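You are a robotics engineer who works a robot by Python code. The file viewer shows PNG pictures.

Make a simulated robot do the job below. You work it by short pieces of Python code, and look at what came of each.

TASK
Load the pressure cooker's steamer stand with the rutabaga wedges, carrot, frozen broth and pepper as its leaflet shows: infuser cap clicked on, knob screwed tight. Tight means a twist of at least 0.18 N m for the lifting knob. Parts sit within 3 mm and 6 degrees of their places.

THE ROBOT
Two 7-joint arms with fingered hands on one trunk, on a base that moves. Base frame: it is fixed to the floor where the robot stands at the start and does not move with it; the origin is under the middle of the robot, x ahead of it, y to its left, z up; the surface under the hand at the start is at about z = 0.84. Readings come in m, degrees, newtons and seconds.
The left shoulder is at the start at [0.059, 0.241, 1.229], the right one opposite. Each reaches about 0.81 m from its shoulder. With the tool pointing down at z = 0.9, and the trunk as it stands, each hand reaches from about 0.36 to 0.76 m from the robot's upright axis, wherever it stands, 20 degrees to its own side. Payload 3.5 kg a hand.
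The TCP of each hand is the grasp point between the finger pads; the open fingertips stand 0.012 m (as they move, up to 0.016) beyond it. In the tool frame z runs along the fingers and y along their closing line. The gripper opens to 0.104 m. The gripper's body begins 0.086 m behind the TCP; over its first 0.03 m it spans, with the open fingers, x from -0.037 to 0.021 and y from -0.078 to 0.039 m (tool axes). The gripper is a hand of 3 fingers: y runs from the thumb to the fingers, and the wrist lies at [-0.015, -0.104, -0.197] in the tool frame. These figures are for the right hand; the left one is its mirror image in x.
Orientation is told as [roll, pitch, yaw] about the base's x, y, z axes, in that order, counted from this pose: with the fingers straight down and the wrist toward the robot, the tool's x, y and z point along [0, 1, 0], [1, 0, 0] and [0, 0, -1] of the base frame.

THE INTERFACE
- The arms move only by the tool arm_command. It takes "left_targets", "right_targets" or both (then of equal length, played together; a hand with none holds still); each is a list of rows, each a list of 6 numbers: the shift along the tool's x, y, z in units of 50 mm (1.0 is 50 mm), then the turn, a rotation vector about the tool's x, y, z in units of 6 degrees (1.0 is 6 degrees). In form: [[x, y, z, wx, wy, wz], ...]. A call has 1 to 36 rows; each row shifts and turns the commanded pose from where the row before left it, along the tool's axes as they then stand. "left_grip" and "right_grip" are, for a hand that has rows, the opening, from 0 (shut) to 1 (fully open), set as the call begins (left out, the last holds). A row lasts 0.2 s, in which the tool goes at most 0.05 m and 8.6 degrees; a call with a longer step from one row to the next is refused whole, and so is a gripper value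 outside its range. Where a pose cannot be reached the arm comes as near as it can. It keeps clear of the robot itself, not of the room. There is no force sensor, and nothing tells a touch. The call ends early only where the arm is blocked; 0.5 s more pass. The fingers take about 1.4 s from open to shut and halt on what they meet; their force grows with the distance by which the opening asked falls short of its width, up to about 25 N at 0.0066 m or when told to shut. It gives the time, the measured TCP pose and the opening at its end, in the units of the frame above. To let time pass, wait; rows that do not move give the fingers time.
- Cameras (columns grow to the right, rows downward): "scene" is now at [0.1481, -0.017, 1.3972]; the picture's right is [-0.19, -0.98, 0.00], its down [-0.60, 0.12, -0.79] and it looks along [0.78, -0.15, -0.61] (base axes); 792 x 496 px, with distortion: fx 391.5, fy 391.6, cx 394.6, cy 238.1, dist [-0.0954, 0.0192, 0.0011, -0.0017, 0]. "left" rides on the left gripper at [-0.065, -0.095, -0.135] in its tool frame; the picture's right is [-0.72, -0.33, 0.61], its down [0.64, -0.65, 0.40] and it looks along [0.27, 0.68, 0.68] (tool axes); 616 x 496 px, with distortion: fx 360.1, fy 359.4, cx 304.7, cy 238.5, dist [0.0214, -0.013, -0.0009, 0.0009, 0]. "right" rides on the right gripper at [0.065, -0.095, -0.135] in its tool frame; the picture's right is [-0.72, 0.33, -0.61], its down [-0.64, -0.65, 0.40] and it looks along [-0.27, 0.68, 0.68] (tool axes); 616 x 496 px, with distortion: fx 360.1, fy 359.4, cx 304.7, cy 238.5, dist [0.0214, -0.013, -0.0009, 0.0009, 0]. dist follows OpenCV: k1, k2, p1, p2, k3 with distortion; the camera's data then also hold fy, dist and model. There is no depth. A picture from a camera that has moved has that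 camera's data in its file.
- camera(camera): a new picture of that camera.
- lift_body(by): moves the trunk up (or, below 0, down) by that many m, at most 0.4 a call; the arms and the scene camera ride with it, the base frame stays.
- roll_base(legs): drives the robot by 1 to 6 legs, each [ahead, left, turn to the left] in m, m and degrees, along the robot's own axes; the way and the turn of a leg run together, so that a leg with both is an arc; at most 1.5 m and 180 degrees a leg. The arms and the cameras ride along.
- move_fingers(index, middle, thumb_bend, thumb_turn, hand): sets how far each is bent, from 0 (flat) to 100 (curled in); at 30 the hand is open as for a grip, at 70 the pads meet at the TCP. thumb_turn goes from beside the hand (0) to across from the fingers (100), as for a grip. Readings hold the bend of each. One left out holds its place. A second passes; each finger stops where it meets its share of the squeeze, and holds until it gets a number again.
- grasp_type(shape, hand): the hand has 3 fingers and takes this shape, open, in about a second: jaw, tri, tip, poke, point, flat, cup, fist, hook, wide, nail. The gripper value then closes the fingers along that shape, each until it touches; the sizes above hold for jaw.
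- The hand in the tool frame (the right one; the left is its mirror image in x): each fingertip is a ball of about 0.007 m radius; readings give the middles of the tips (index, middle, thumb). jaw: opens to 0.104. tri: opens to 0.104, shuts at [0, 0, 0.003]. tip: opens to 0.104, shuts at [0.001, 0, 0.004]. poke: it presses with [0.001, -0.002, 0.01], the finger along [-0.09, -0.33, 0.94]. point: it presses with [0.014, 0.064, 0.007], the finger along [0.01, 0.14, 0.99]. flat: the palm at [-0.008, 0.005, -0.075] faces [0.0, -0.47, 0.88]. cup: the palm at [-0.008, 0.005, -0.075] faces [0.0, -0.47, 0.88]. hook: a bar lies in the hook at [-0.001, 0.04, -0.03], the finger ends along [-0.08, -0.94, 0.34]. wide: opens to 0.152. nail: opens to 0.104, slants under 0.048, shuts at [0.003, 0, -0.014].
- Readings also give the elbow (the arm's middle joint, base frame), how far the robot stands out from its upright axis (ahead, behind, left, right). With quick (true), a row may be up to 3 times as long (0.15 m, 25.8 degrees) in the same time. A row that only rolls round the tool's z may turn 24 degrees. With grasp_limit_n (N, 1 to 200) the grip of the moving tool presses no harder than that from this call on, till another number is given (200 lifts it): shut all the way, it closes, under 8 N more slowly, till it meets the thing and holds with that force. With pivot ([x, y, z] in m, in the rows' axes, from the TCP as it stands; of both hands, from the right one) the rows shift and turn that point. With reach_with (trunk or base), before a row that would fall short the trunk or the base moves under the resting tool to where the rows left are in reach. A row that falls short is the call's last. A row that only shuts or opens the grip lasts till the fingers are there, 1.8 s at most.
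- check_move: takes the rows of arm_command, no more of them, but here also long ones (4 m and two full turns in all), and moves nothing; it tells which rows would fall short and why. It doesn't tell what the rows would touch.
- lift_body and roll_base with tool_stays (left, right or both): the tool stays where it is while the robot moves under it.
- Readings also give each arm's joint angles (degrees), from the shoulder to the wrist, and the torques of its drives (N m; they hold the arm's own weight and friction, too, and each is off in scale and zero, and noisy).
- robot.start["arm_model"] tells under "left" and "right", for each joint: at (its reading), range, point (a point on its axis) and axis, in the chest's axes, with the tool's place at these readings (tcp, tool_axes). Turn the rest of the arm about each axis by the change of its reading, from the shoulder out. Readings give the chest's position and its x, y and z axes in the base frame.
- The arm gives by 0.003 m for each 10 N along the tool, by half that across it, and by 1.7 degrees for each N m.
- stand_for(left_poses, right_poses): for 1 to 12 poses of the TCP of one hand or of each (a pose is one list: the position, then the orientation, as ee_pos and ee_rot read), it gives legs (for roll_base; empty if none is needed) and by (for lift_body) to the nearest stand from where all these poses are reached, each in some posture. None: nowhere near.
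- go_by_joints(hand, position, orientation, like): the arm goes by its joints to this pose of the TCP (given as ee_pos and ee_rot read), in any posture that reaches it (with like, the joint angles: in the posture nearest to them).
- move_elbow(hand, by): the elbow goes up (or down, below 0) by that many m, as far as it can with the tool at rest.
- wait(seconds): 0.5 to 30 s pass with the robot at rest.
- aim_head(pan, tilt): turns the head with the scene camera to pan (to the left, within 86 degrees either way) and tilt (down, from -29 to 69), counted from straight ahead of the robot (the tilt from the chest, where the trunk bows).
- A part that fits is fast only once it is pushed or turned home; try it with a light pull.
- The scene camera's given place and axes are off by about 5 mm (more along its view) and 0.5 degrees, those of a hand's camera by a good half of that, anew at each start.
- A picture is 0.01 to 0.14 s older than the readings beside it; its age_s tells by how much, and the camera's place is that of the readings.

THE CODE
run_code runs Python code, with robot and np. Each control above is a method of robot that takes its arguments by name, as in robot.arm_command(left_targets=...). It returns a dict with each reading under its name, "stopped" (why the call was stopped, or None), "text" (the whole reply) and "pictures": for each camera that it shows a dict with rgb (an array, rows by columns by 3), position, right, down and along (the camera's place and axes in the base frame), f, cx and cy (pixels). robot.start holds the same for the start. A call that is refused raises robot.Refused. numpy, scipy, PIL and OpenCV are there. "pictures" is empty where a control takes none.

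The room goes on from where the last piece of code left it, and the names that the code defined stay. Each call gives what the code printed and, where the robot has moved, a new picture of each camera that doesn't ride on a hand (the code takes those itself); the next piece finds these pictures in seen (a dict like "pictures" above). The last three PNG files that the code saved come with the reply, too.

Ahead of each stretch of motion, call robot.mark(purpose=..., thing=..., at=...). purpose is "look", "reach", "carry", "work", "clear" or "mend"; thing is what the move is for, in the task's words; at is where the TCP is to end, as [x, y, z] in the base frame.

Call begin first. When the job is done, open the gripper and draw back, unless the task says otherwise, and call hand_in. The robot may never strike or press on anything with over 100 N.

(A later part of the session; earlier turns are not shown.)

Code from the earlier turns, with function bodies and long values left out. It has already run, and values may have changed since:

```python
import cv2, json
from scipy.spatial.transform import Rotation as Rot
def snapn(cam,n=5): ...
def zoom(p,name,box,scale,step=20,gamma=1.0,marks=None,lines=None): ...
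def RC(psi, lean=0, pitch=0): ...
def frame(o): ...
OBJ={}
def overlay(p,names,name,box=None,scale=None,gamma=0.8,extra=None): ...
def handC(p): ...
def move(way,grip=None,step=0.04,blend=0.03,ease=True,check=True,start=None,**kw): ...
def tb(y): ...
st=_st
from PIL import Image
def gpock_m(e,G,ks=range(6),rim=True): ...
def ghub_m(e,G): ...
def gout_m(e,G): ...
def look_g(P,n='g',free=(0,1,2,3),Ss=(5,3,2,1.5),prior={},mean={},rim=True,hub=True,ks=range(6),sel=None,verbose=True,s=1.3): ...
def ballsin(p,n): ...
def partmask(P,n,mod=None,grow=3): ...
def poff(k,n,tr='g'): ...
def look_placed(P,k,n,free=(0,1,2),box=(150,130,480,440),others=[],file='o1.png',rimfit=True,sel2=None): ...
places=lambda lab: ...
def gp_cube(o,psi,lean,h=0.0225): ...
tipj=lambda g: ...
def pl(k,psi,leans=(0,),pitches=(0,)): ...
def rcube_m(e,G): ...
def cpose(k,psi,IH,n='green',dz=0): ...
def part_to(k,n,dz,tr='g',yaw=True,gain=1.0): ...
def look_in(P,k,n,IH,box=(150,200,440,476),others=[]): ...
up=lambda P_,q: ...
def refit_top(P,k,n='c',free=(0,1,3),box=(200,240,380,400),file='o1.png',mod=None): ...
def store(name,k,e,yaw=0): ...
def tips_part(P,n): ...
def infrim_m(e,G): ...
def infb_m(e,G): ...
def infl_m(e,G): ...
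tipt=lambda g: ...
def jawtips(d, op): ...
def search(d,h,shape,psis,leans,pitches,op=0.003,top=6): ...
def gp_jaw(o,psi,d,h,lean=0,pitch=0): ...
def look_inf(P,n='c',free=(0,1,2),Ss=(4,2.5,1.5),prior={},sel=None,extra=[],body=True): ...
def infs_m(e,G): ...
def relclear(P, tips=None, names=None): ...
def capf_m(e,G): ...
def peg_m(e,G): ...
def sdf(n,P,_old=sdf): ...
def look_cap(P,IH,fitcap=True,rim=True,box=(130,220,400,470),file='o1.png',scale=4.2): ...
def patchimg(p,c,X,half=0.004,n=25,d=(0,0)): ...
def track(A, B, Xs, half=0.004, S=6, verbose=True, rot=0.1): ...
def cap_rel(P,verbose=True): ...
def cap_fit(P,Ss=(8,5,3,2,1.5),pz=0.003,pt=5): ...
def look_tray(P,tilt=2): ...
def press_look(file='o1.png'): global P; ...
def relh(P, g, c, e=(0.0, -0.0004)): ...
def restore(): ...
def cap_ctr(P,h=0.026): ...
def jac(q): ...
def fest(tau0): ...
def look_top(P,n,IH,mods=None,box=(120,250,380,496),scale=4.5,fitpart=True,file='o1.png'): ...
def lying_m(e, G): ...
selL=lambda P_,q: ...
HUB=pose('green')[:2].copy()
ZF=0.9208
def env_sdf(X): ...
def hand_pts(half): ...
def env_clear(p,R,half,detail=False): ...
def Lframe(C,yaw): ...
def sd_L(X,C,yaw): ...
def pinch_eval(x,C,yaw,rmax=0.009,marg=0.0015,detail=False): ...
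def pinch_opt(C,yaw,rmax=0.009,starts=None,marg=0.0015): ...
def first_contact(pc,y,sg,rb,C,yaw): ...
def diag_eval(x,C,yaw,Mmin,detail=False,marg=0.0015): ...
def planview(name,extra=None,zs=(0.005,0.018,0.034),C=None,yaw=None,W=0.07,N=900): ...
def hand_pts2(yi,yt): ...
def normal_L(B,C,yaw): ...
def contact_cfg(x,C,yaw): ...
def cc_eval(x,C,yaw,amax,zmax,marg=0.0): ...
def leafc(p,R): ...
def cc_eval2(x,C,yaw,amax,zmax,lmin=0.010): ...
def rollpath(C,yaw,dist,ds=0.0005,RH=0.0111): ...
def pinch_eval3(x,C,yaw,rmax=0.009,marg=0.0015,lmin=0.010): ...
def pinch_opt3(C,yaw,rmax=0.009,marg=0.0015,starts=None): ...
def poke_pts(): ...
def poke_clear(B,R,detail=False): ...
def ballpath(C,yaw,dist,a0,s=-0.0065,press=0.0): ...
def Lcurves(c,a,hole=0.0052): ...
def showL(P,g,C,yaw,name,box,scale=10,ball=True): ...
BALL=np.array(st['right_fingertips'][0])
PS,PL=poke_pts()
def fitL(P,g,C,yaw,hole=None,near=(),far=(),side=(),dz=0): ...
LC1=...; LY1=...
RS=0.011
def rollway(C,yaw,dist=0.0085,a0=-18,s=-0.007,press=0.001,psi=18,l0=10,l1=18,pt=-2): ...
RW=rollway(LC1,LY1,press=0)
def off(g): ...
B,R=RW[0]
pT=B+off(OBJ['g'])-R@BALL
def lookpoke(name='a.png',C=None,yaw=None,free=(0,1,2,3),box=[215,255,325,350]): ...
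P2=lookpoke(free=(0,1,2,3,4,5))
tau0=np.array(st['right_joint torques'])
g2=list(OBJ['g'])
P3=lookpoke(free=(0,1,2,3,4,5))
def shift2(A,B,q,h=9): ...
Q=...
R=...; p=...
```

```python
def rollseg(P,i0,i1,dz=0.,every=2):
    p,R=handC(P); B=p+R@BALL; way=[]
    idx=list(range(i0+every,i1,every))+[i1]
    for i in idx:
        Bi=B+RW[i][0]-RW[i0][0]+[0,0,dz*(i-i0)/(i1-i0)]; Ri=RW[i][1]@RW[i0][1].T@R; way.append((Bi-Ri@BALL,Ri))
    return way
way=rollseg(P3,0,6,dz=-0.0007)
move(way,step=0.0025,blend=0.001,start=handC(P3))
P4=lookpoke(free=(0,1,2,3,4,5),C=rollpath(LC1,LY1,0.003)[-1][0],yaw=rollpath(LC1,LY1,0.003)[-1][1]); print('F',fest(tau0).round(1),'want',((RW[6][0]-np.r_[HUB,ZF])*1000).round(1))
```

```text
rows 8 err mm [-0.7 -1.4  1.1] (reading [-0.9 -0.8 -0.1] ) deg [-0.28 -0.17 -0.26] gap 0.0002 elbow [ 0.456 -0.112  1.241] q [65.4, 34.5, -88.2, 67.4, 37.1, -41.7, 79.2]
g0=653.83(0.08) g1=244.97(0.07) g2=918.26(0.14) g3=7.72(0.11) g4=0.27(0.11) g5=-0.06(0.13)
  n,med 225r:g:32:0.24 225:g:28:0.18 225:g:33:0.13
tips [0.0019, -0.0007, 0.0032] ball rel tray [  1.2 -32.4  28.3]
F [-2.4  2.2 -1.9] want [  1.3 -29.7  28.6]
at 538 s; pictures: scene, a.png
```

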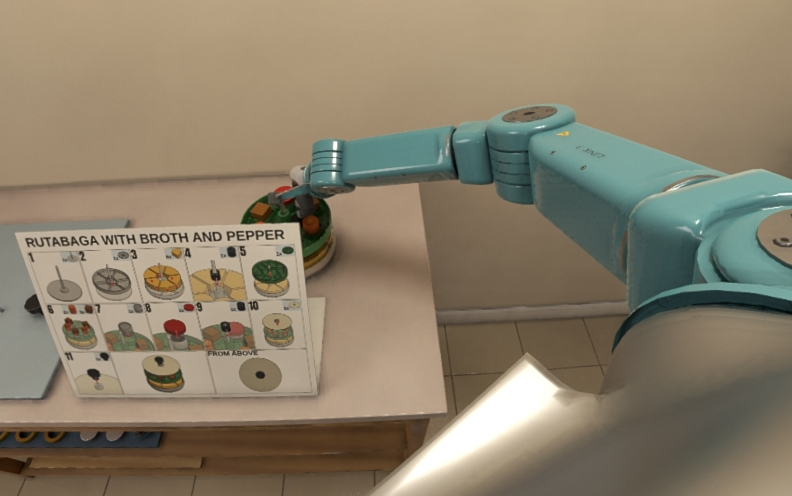

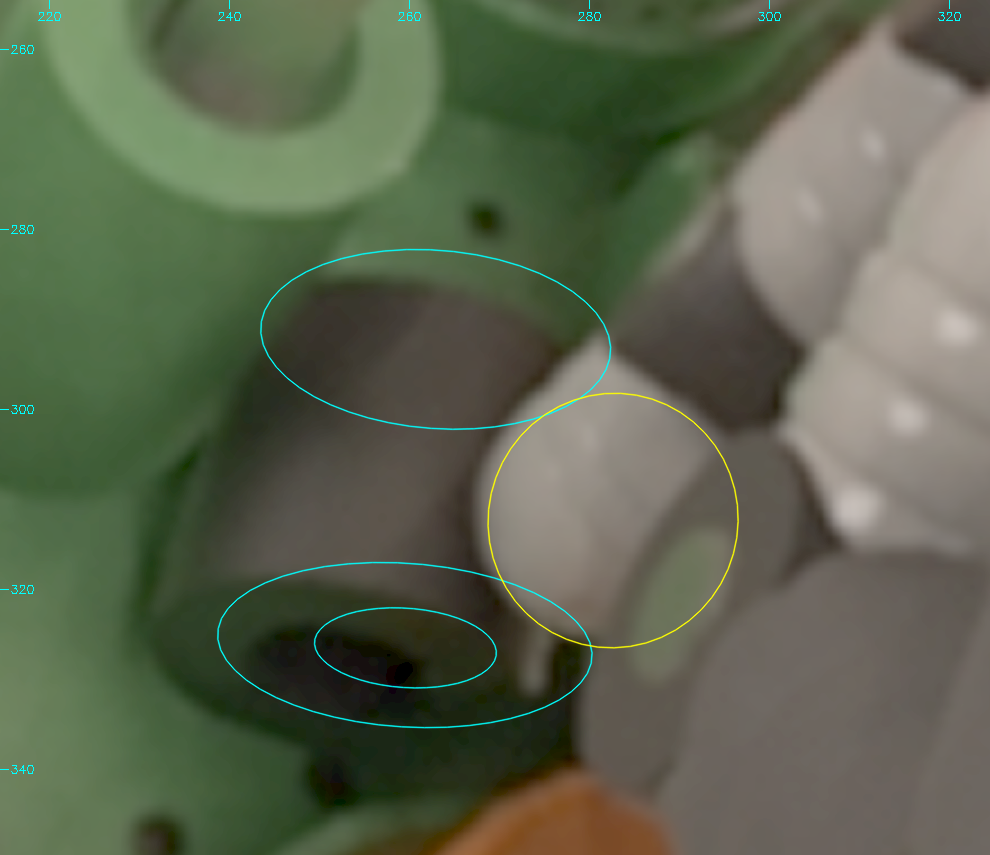

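```python
g4=list(OBJ['g'])
LC2,LY2=fitL(P4,g4,np.array([0.002,-0.023]),28,hole=np.array([251.5,328.5]),near=[(240,319.3),(250,319.3),(260,321.8),(232,326.5)],far=[(256,285.6),(266,287),(274,291)],side=[(241.5,297),(233.5,318)])
showL(P4,g4,LC2,LY2,'a.png',[215,255,325,350],9)
print([(round(d*1000,1),(C*1000).round(1),round(y,1)) for C,y,d in rollpath(LC2,LY2,0.005)[::2]])
for C,y,d in rollpath(LC2,LY2,0.004)[::4]: pinch_opt3(C,y)
```

```text
L [  1.6 -23.1  26.7] res [ 0.4  1.3  0.6  0.4  0.   0.1  0.2 -0.1  0.1 -0.4  0.1]
[(0.0, array([  1.6, -23.1]), np.float64(26.7)), (1.0, array([  1.4, -22.7]), np.float64(23.3)), (2.0, array([  1.3, -22.4]), np.float64(19.5)), (3.0, array([  1.2, -22.2]), np.float64(15.3)), (4.0, array([  1.1, -22. ]), np.float64(10.9)), (5.0, array([  1.1, -21.8]), np.float64(6.2))]
C [  1.6 -23.1] yaw 27 score 0.8 [13.9 -0.4  0.5 -1.6  1.7  6.4 13.5] (np.float64(1.0), np.float64(2.8), array([6.5, 9. ]), [(1.0, 'index', 'cap'), (1.0, 'thumb', 'walls'), (1.1, 'thumb', 'k2'), (4.0, 'thumb', 'c1')])
C [  1.3 -22.4] yaw 19 score 2.8 [ 7.8  9.6  3.1 -2.7  2.6  5.2 13.1] (np.float64(3.0), np.float64(1.5), array([4.2, 9. ]), [(3.0, 'index', 'c3'), (3.0, 'index', 'cap'), (3.0, 'thumb', 'c1'), (3.0, 'thumb', 'k2')])
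C [  1.1 -22. ] yaw 11 score 4.1 [ 7.   8.5  1.3 -1.6  2.6  7.7 12.1] (np.float64(4.1), np.float64(1.5), array([7.4, 9. ]), [(4.1, 'index', 'c3'), (4.1, 'index', 'cap'), (4.1, 'thumb', 'c1'), (4.1, 'thumb', 'k2')])
at 538 s; pictures: a.png
```

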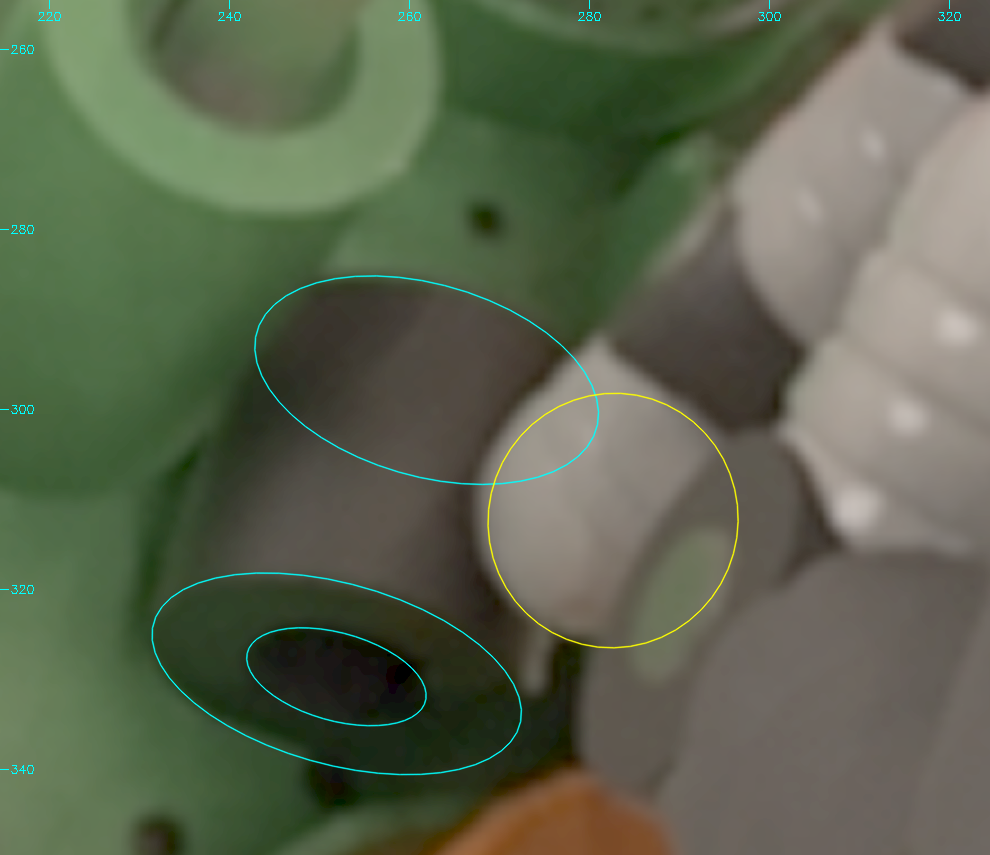

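```python
p,R=handC(P4); move([(p+[-0.0024,0.0038,-0.0002],R)],step=0.0025,start=(p,R))
P5=lookpoke(free=(0,1,2,3,4,5),C=np.array([0.0011,-0.022]),yaw=11); print('F',fest(tau0).round(1))
```

```text
rows 3 err mm [-0.2  2.5  0.1] (reading [1.1 3.6 0.2] ) deg [0.17 0.   0.14] gap 0.0002 elbow [ 0.457 -0.108  1.24 ] q [65.4, 33.9, -88.0, 67.3, 36.8, -41.9, 79.5]
g0=654.28(0.09) g1=245.33(0.06) g2=917.58(0.13) g3=6.76(0.10) g4=0.80(0.11) g5=0.15(0.12)
  n,med 226r:g:31:0.39 226:g:27:0.18 226:g:33:0.11
tips [0.0019, -0.0007, 0.0032] ball rel tray [ -1.9 -26.4  28.9]
F [-1.6  0.3 -2.2]
at 539 s; pictures: scene, a.png
```

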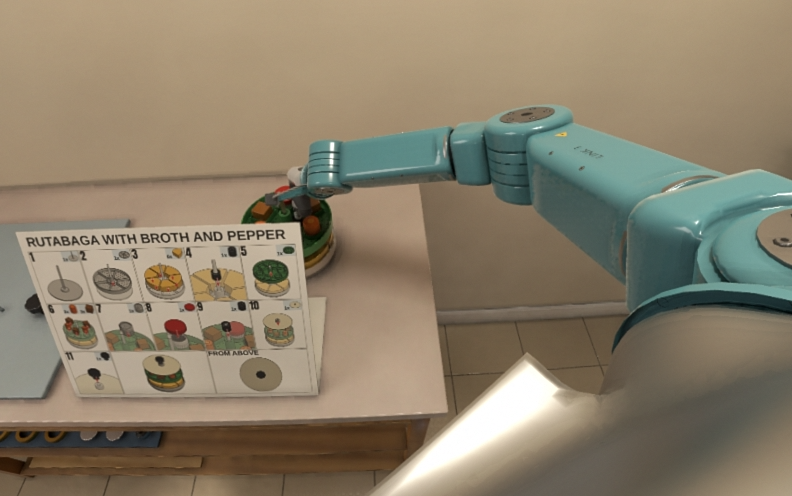

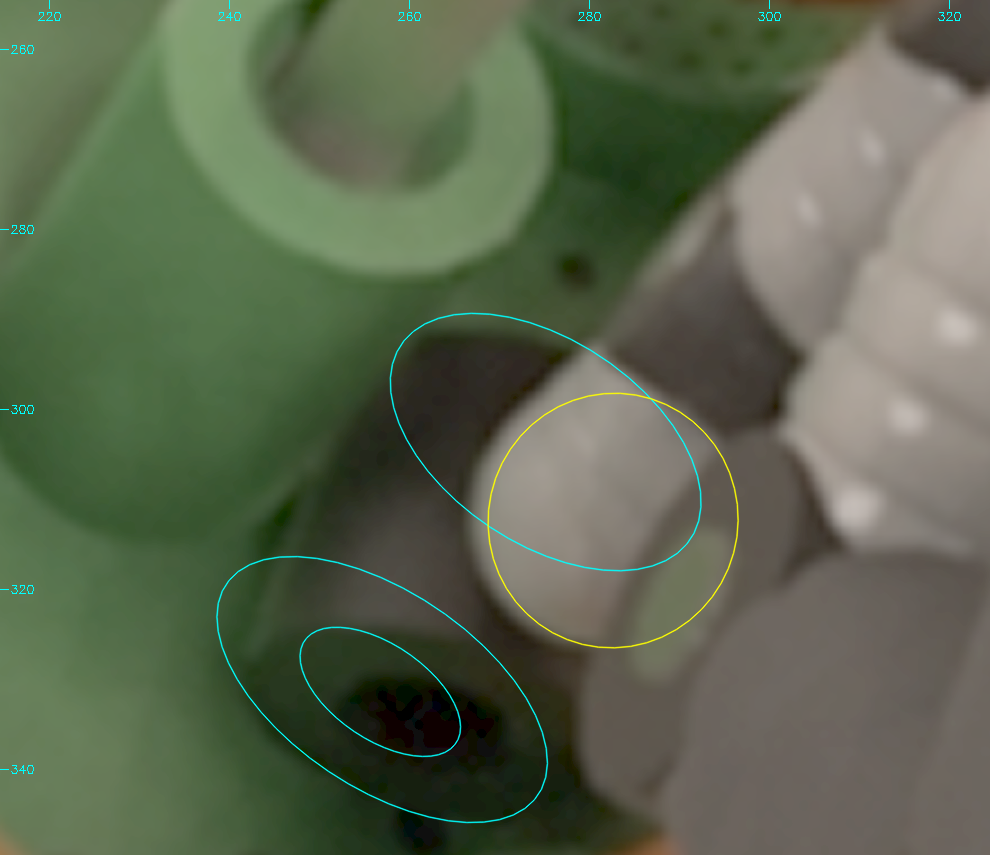

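```python
g5=list(OBJ['g'])
LC3,LY3=fitL(P5,g5,LC2,26,hole=np.array([261.3,334.6]),near=[(247,324.8),(258,324.6),(268,326.3),(242,331)],far=[(263,291.5),(275,292.7)],side=[(254,302),(244,323)],dz=-0.0003)
showL(P5,g5,LC3,LY3,'a.png',[215,255,325,365],9)
Image.fromarray(P5['rgb']).resize((1232,992),Image.BICUBIC).save('b.png')
```

```text
L [  1.2 -23.3  22.5] res [ 0.4  0.8  0.5  0.9 -0.4 -0.3 -0.4 -0.1 -0.8  0.2]
at 539 s; pictures: a.png, b.png
```

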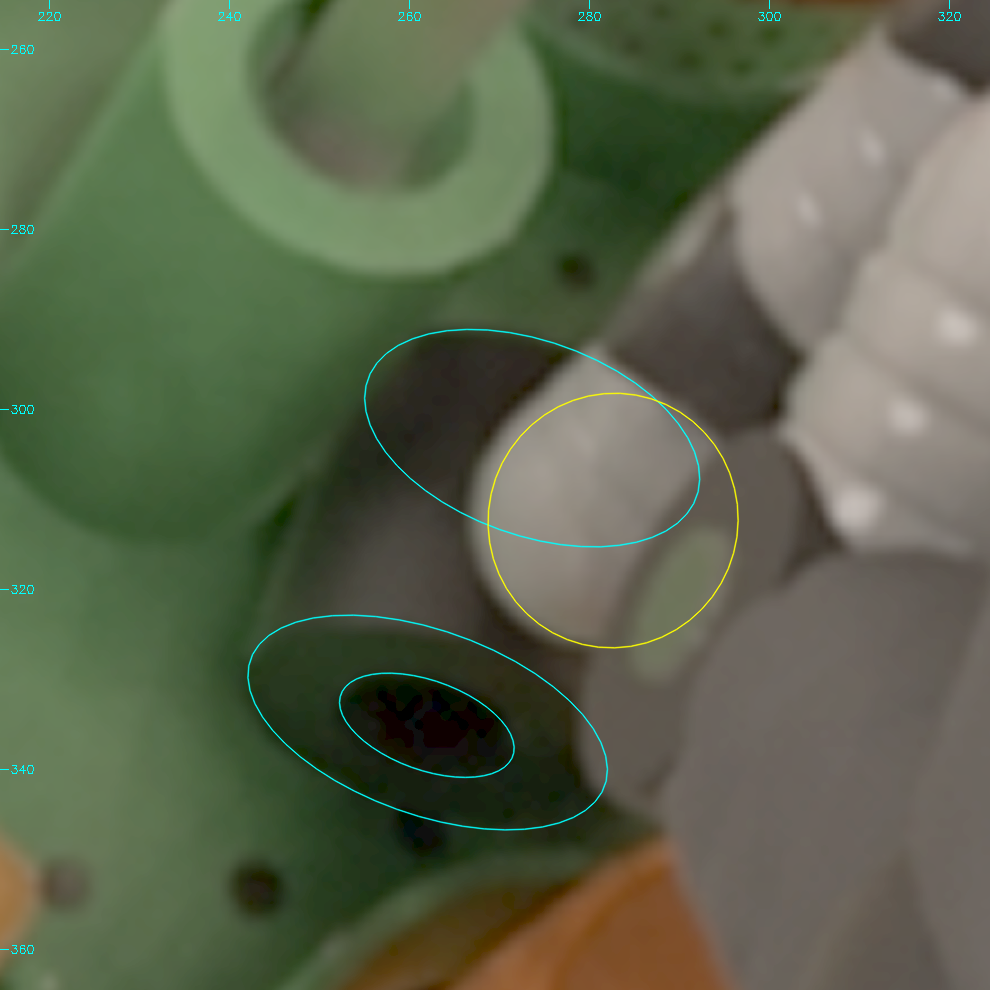

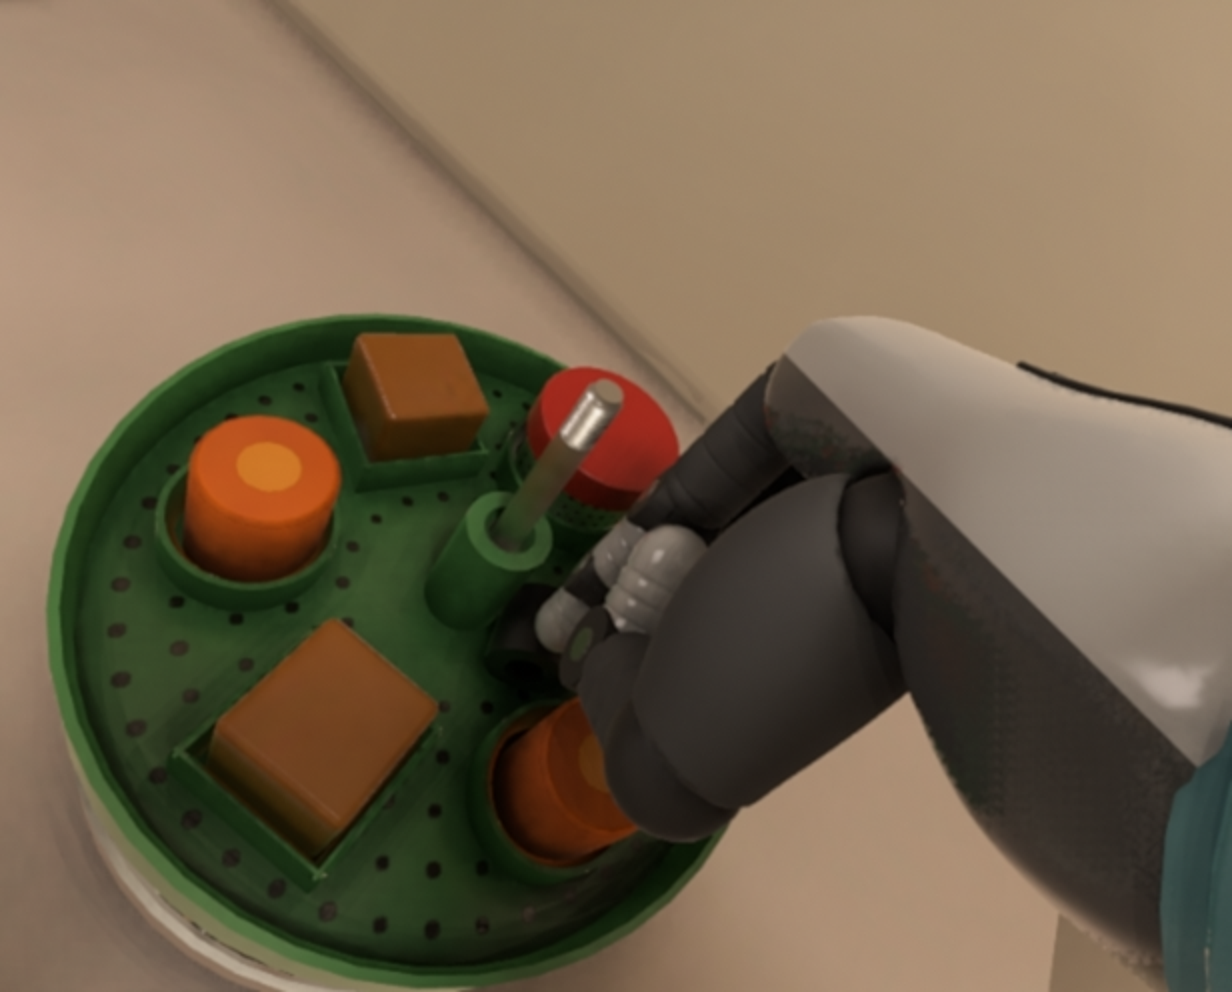

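```python
def totray(C,yaw,g):
    d=8.5-g[3]; c,s=np.cos(np.radians(d)),np.sin(np.radians(d)); return np.array([c*C[0]-s*C[1],s*C[0]+c*C[1]]),yaw+d
Ct,Yt=totray(LC3,23,g5); print(Ct,Yt)
for rm in(0.0093,0.008):
    pinch_opt3(Ct,Yt,rmax=rm,marg=0.0012)
    C,y,d=rollpath(Ct,Yt,0.003)[-1]; pinch_opt3(C,y,rmax=rm,marg=0.0012)
```

```text
[ 0.0019 -0.0232] 24.735521315708667
C [  1.9 -23.2] yaw 25 score 1.5 [10.6  2.   0.7 -1.9  1.8  6.3 13.4] (np.float64(1.9), np.float64(2.4), array([6.4, 9.3]), [(1.9, 'index', 'cap'), (1.9, 'thumb', 'k2'), (1.9, 'thumb', 'walls'), (3.5, 'thumb', 'c1')])
C [  1.5 -22.1] yaw 14 score 4.1 [ 7.   7.4  1.  -1.7  2.7  7.4 11.8] (np.float64(4.1), np.float64(1.2), array([7.1, 9.3]), [(4.1, 'index', 'cap'), (4.1, 'thumb', 'c1'), (4.1, 'thumb', 'k2'), (4.4, 'index', 'c3')])
C [  1.9 -23.2] yaw 25 score 1.2 [14.7  0.2  0.5 -2.1  2.9  4.6 11.6] (np.float64(1.2), np.float64(1.2), array([4.4, 8. ]), [(1.2, 'index', 'cap'), (1.2, 'thumb', 'k2'), (1.2, 'thumb', 'walls'), (4.1, 'thumb', 'c1')])
C [  1.5 -22.1] yaw 14 score 3.2 [ 7.5  9.7  0.8 -1.4  3.   5.8 12.8] (np.float64(3.2), np.float64(2.5), array([5.6, 8. ]), [(3.2, 'index', 'c3'), (3.2, 'index', 'cap'), (3.2, 'thumb', 'c1'), (3.2, 'thumb', 'k2')])
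at 539 s; pictures: none, as the robot has not moved
```

```python
p,R=handC(P5); B=p+R@BALL; org=np.array(g5[:3])+[0,0,0.003]
def tgt(x): return org+np.array(x)*1e-3-R@BALL
move([(p+[0,-0.001,0.002],R),(tgt([-3.6,-33,30.5]),R),(tgt([-3.8,-34.4,27.6]),R)],step=0.004,blend=0.002,start=(p,R))
P6=lookpoke(free=(0,1,2,3,4,5),C=LC3,yaw=23)
```

```text
rows 4 err mm [-0.1 -1.4  1.7] (reading [ 0.9 -1.4  0.3] ) deg [0.12 0.03 0.05] gap 0.0002 elbow [ 0.456 -0.119  1.242] q [64.8, 35.9, -87.7, 69.9, 35.6, -42.2, 80.5]
g0=656.40(0.16) g1=246.40(0.15) g2=916.33(0.26) g3=9.83(0.17) g4=2.02(0.17) g5=-1.10(0.15)
  n,med 227r:g:24:0.63 227:g:25:0.25 227:g:33:0.28
tips [0.0021, 0.0003, 0.003] ball rel tray [ -6.1 -37.   30. ]
at 541 s; pictures: scene, a.png
```

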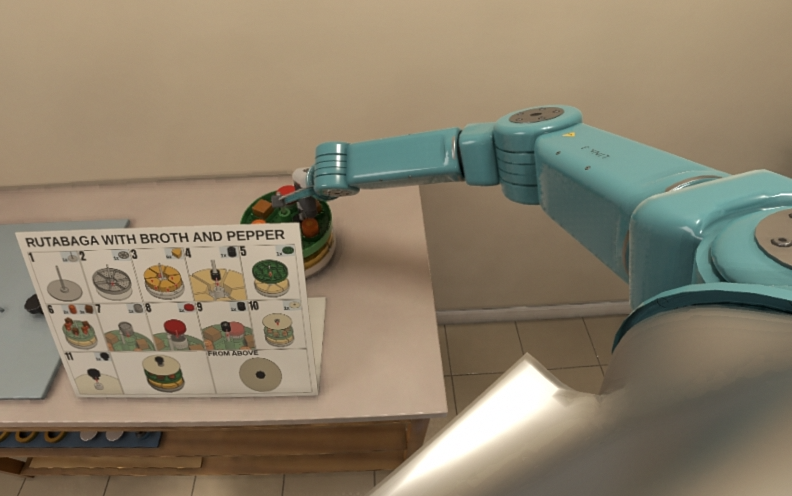

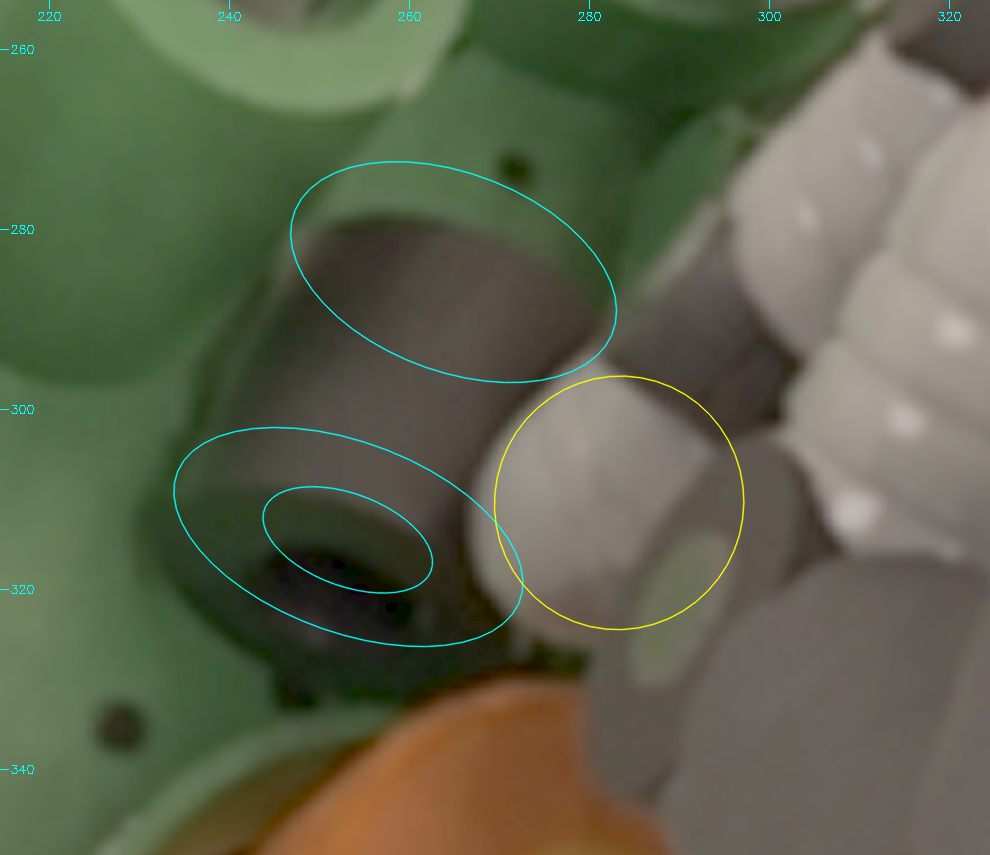

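```python
look_g(P6,'g',free=(0,1,2,3,4,5),prior={('g',4):3,('g',5):3},Ss=(8,5,3,2,1.5)); print(np.round(OBJ['g'],4)); print('F',fest(tau0).round(1))
overlay(P6,[('g',lambda e,G:gpock_m(e,G,range(6))),('g',ghub_m),('g',gout_m)],'a.png',box=[0,130,400,496],scale=3,gamma=0.6)
zoom(P5,'b.png',[0,130,400,496],3,gamma=0.6);
```

```text
g0=656.55(0.13) g1=246.57(0.13) g2=916.02(0.22) g3=9.96(0.17) g4=2.23(0.16) g5=-1.06(0.15)
  n,med 227r:g:23:0.44 227:g:25:0.24 227:g:33:0.33
[ 0.6565  0.2466  0.916   9.9564  2.2262 -1.0616]
F [-2.6 -1.  -2.5]
at 541 s; pictures: a.png, b.png
```

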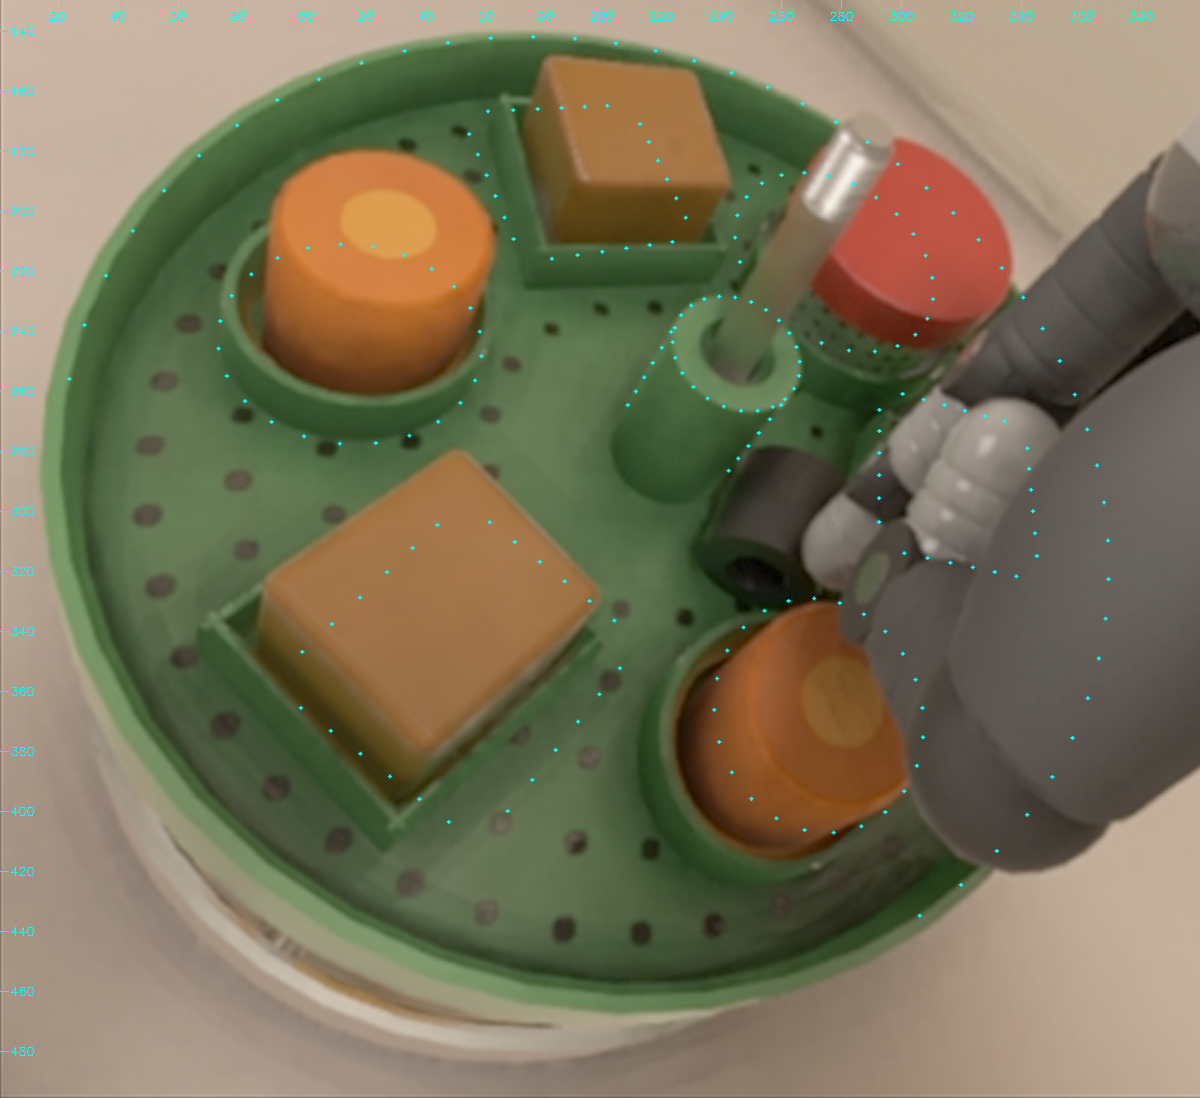

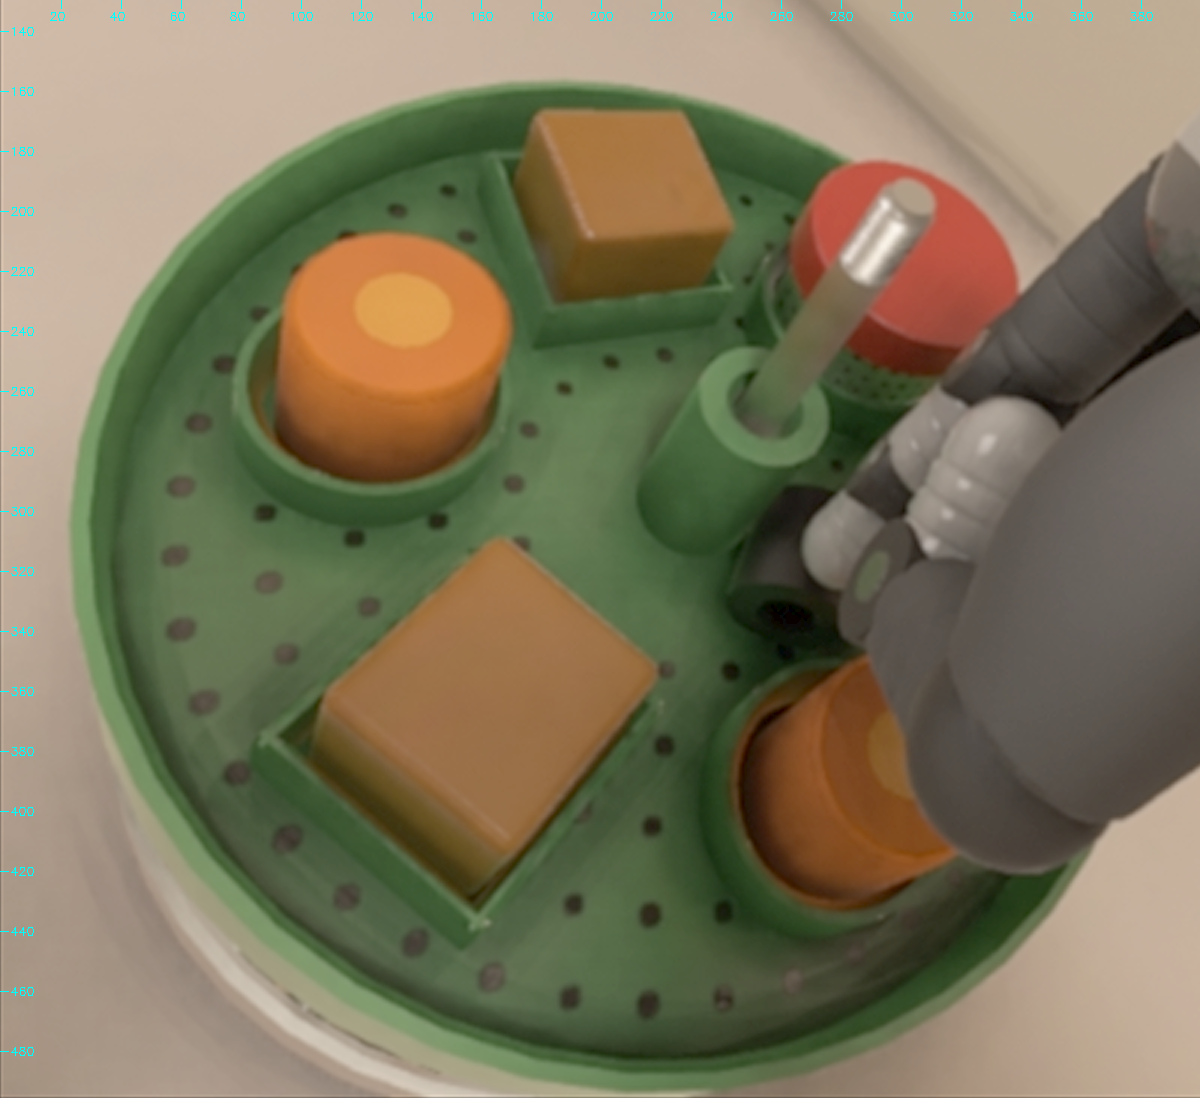

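```python
OBJ['g']=[0.6543,0.2450,0.9178,-1.,0.,0.]; look_g(P6,'g',free=(0,1,2,3,4,5),prior={('g',4):2,('g',5):2,('g',3):6},Ss=(8,5,3,2,1.5)); g6=list(OBJ['g']); print(np.round(g6,4))
overlay(P6,[('g',lambda e,G:gpock_m(e,G,range(6))),('g',ghub_m),('g',gout_m)],'b.png',box=[0,130,400,496],scale=3,gamma=0.6)
p,R=handC(P6); print('ball',((p+R@BALL-np.array(g6[:3])-[0,0,0.003])*1000).round(1))
LC4,LY4=fitL(P6,g6,np.array([-0.002,-0.023]),18,hole=np.array([251,320.5]),near=[(240,308.6),(250,310),(260,314),(231,315)],far=[(257,278),(267,280),(276,285)],side=[(243,290),(235,304)])
showL(P6,g6,LC4,LY4,'a.png',[215,255,325,350],9); print(totray(LC4,LY4,g6))
```

```text
g0=653.93(0.10) g1=245.98(0.10) g2=918.55(0.18) g3=1.86(0.10) g4=2.36(0.13) g5=-0.06(0.13)
  n,med 227r:g:36:0.22 227:g:26:0.17 227:g:33:0.09
[ 0.6539  0.246   0.9186  1.8557  2.3577 -0.0639]
ball [ -3.7 -36.7  27.8]
L [ -1.3 -24.9  21.4] res [-0.4  0.7  0.2  0.5  0.2 -0.3 -0.  -0.  -0.2 -0.5  0.5]
(array([ 0.0016, -0.0249]), np.float64(28.072737729878483))
at 541 s; pictures: b.png, a.png
```

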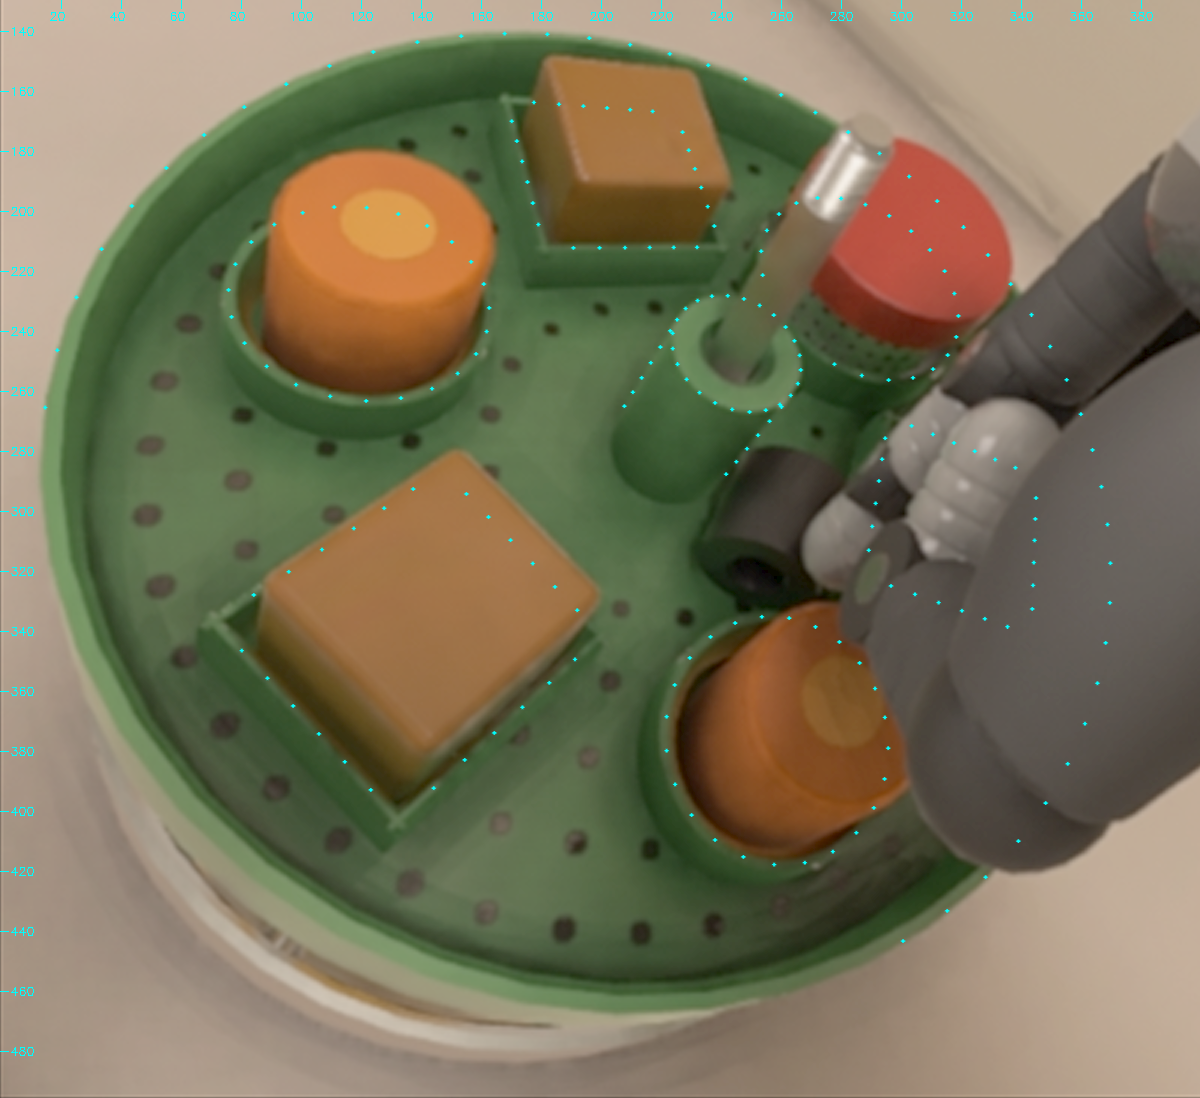

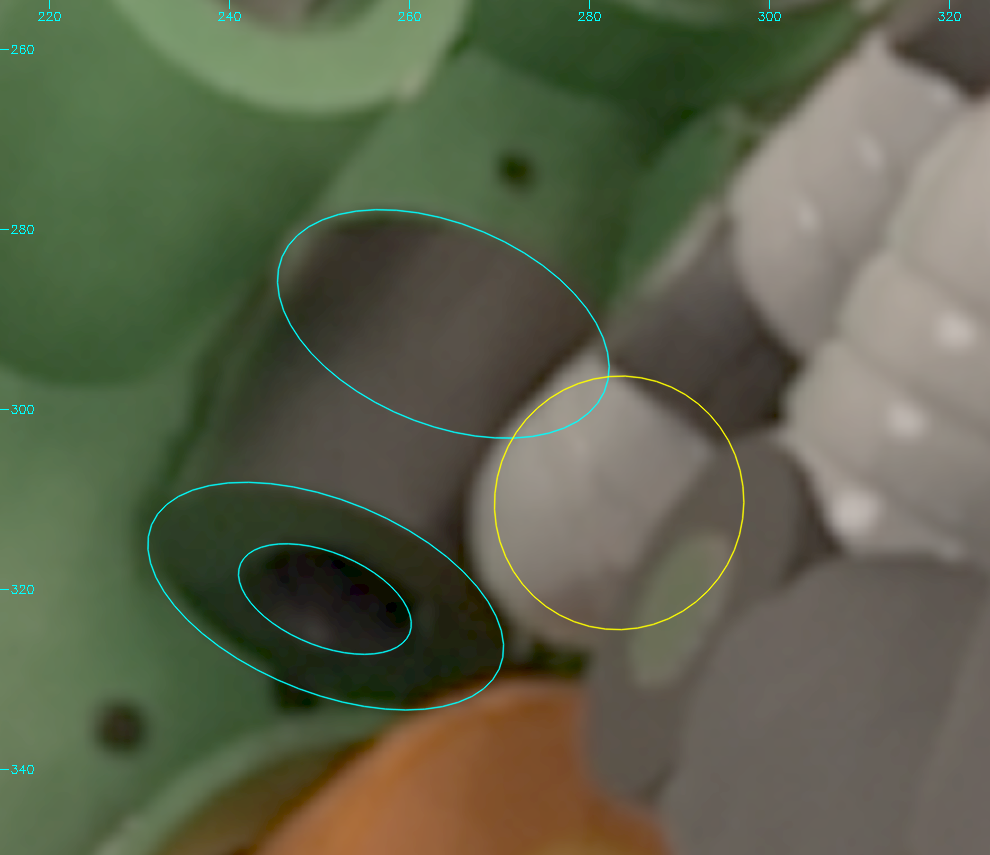

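```python
def lookpoke2(C,yaw,gy,name='a.png',box=[215,255,325,360]):
    P=snapn('right',4); best=None
    for y0 in gy:
        OBJ['g']=[0.6543,0.2452,0.918,float(y0),1.,0.]; look_g(P,'g',free=(0,1,2,3,4,5),prior={('g',4):2,('g',5):2,('g',3):6},Ss=(8,5,3,2,1.5)); print(np.round(OBJ['g'],4))
    g=list(OBJ['g']); p,R=handC(P); print('ball',((p+R@BALL-np.array(g[:3])-[0,0,0.003])*1000).round(1)); showL(P,g,C,yaw,name,box,9); return P,g
p,R=handC(P6); move([(p+[0.0035,0.003,0.0002],R)],step=0.002,start=(p,R))
P7,g7=lookpoke2(LC3,23,(2,6))
```

```text
rows 4 err mm [ 0.9  1.  -1.7] (reading [ 1.3  2.7 -1.7] ) deg [-0.04  0.08 -0.13] gap 0.0002 elbow [ 0.456 -0.11   1.241] q [65.0, 34.6, -87.7, 67.7, 36.7, -41.6, 79.2]
g0=655.39(0.10) g1=245.11(0.09) g2=917.27(0.16) g3=3.04(0.11) g4=1.66(0.12) g5=0.74(0.13)
  n,med 228r:g:32:0.22 228:g:27:0.26 228:g:34:0.13
[0.6554 0.2451 0.9173 3.0394 1.6558 0.7392]
g0=655.39(0.10) g1=245.11(0.09) g2=917.27(0.16) g3=3.04(0.11) g4=1.66(0.12) g5=0.74(0.13)
  n,med 228r:g:32:0.22 228:g:27:0.26 228:g:34:0.13
[0.6554 0.2451 0.9173 3.0422 1.6568 0.7402]
ball [ -0.8 -31.8  27.5]
at 542 s; pictures: scene, a.png
```

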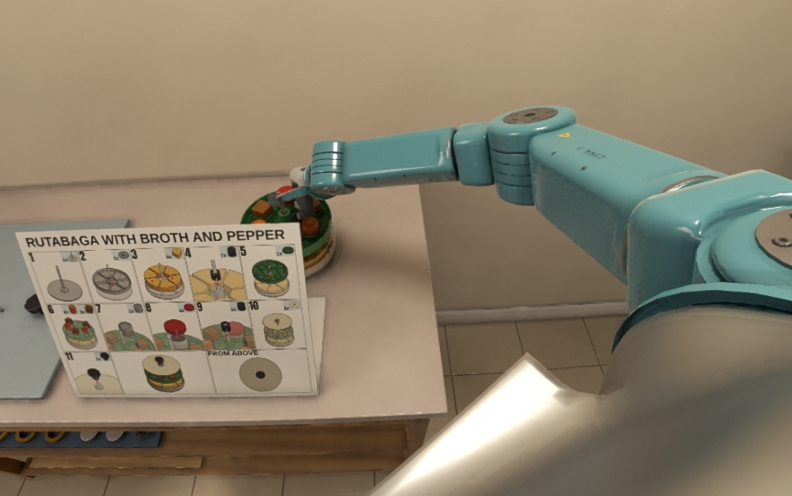

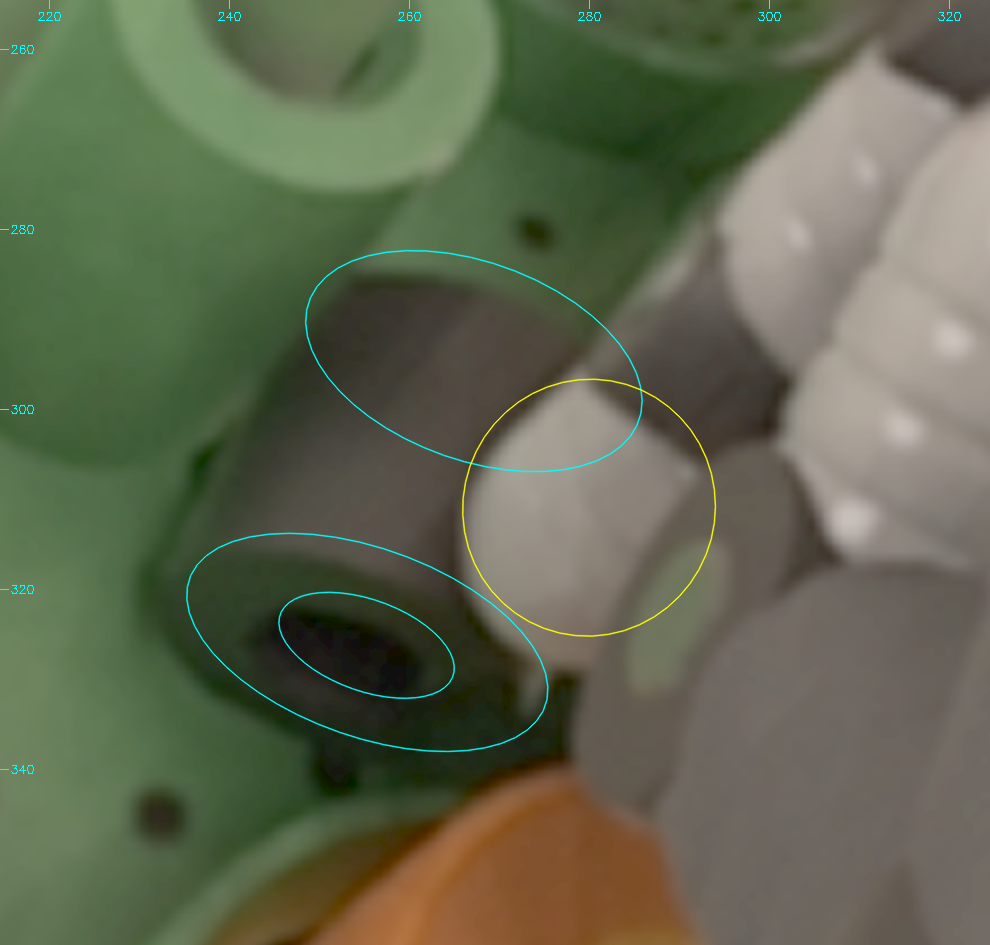

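```python
p,R=handC(P7); move([(p+[-0.0005,0,0.004],R),(p+[-0.0005,0,0.02],R),(p+[0.002,0.002,0.06],R)],step=0.012,blend=0.004,start=(p,R))
P8,g8=lookpoke2(np.array([-0.0005,-0.0235]),21,(3,),box=[200,310,300,400])
Image.fromarray(P8['rgb']).resize((1232,992),Image.BICUBIC).save('b.png')
```

```text
rows 7 err mm [ 0.3 -0.7 -2. ] (reading [-0.8  0.2 -1.7] ) deg [-0.12 -0.09  0.01] gap 0.0002 elbow [ 0.468 -0.127  1.266] q [71.3, 38.6, -87.8, 76.1, 41.6, -48.5, 77.7]
g0=655.95(0.11) g1=244.84(0.08) g2=916.85(0.20) g3=2.92(0.11) g4=0.05(0.15) g5=0.29(0.17)
  n,med 229r:g:37:0.21 229:g:28:0.14 229:g:32:0.13
[0.656  0.2448 0.9169 2.9155 0.0465 0.293 ]
ball [  1.  -30.2  85.9]
at 544 s; pictures: scene, a.png, b.png
```

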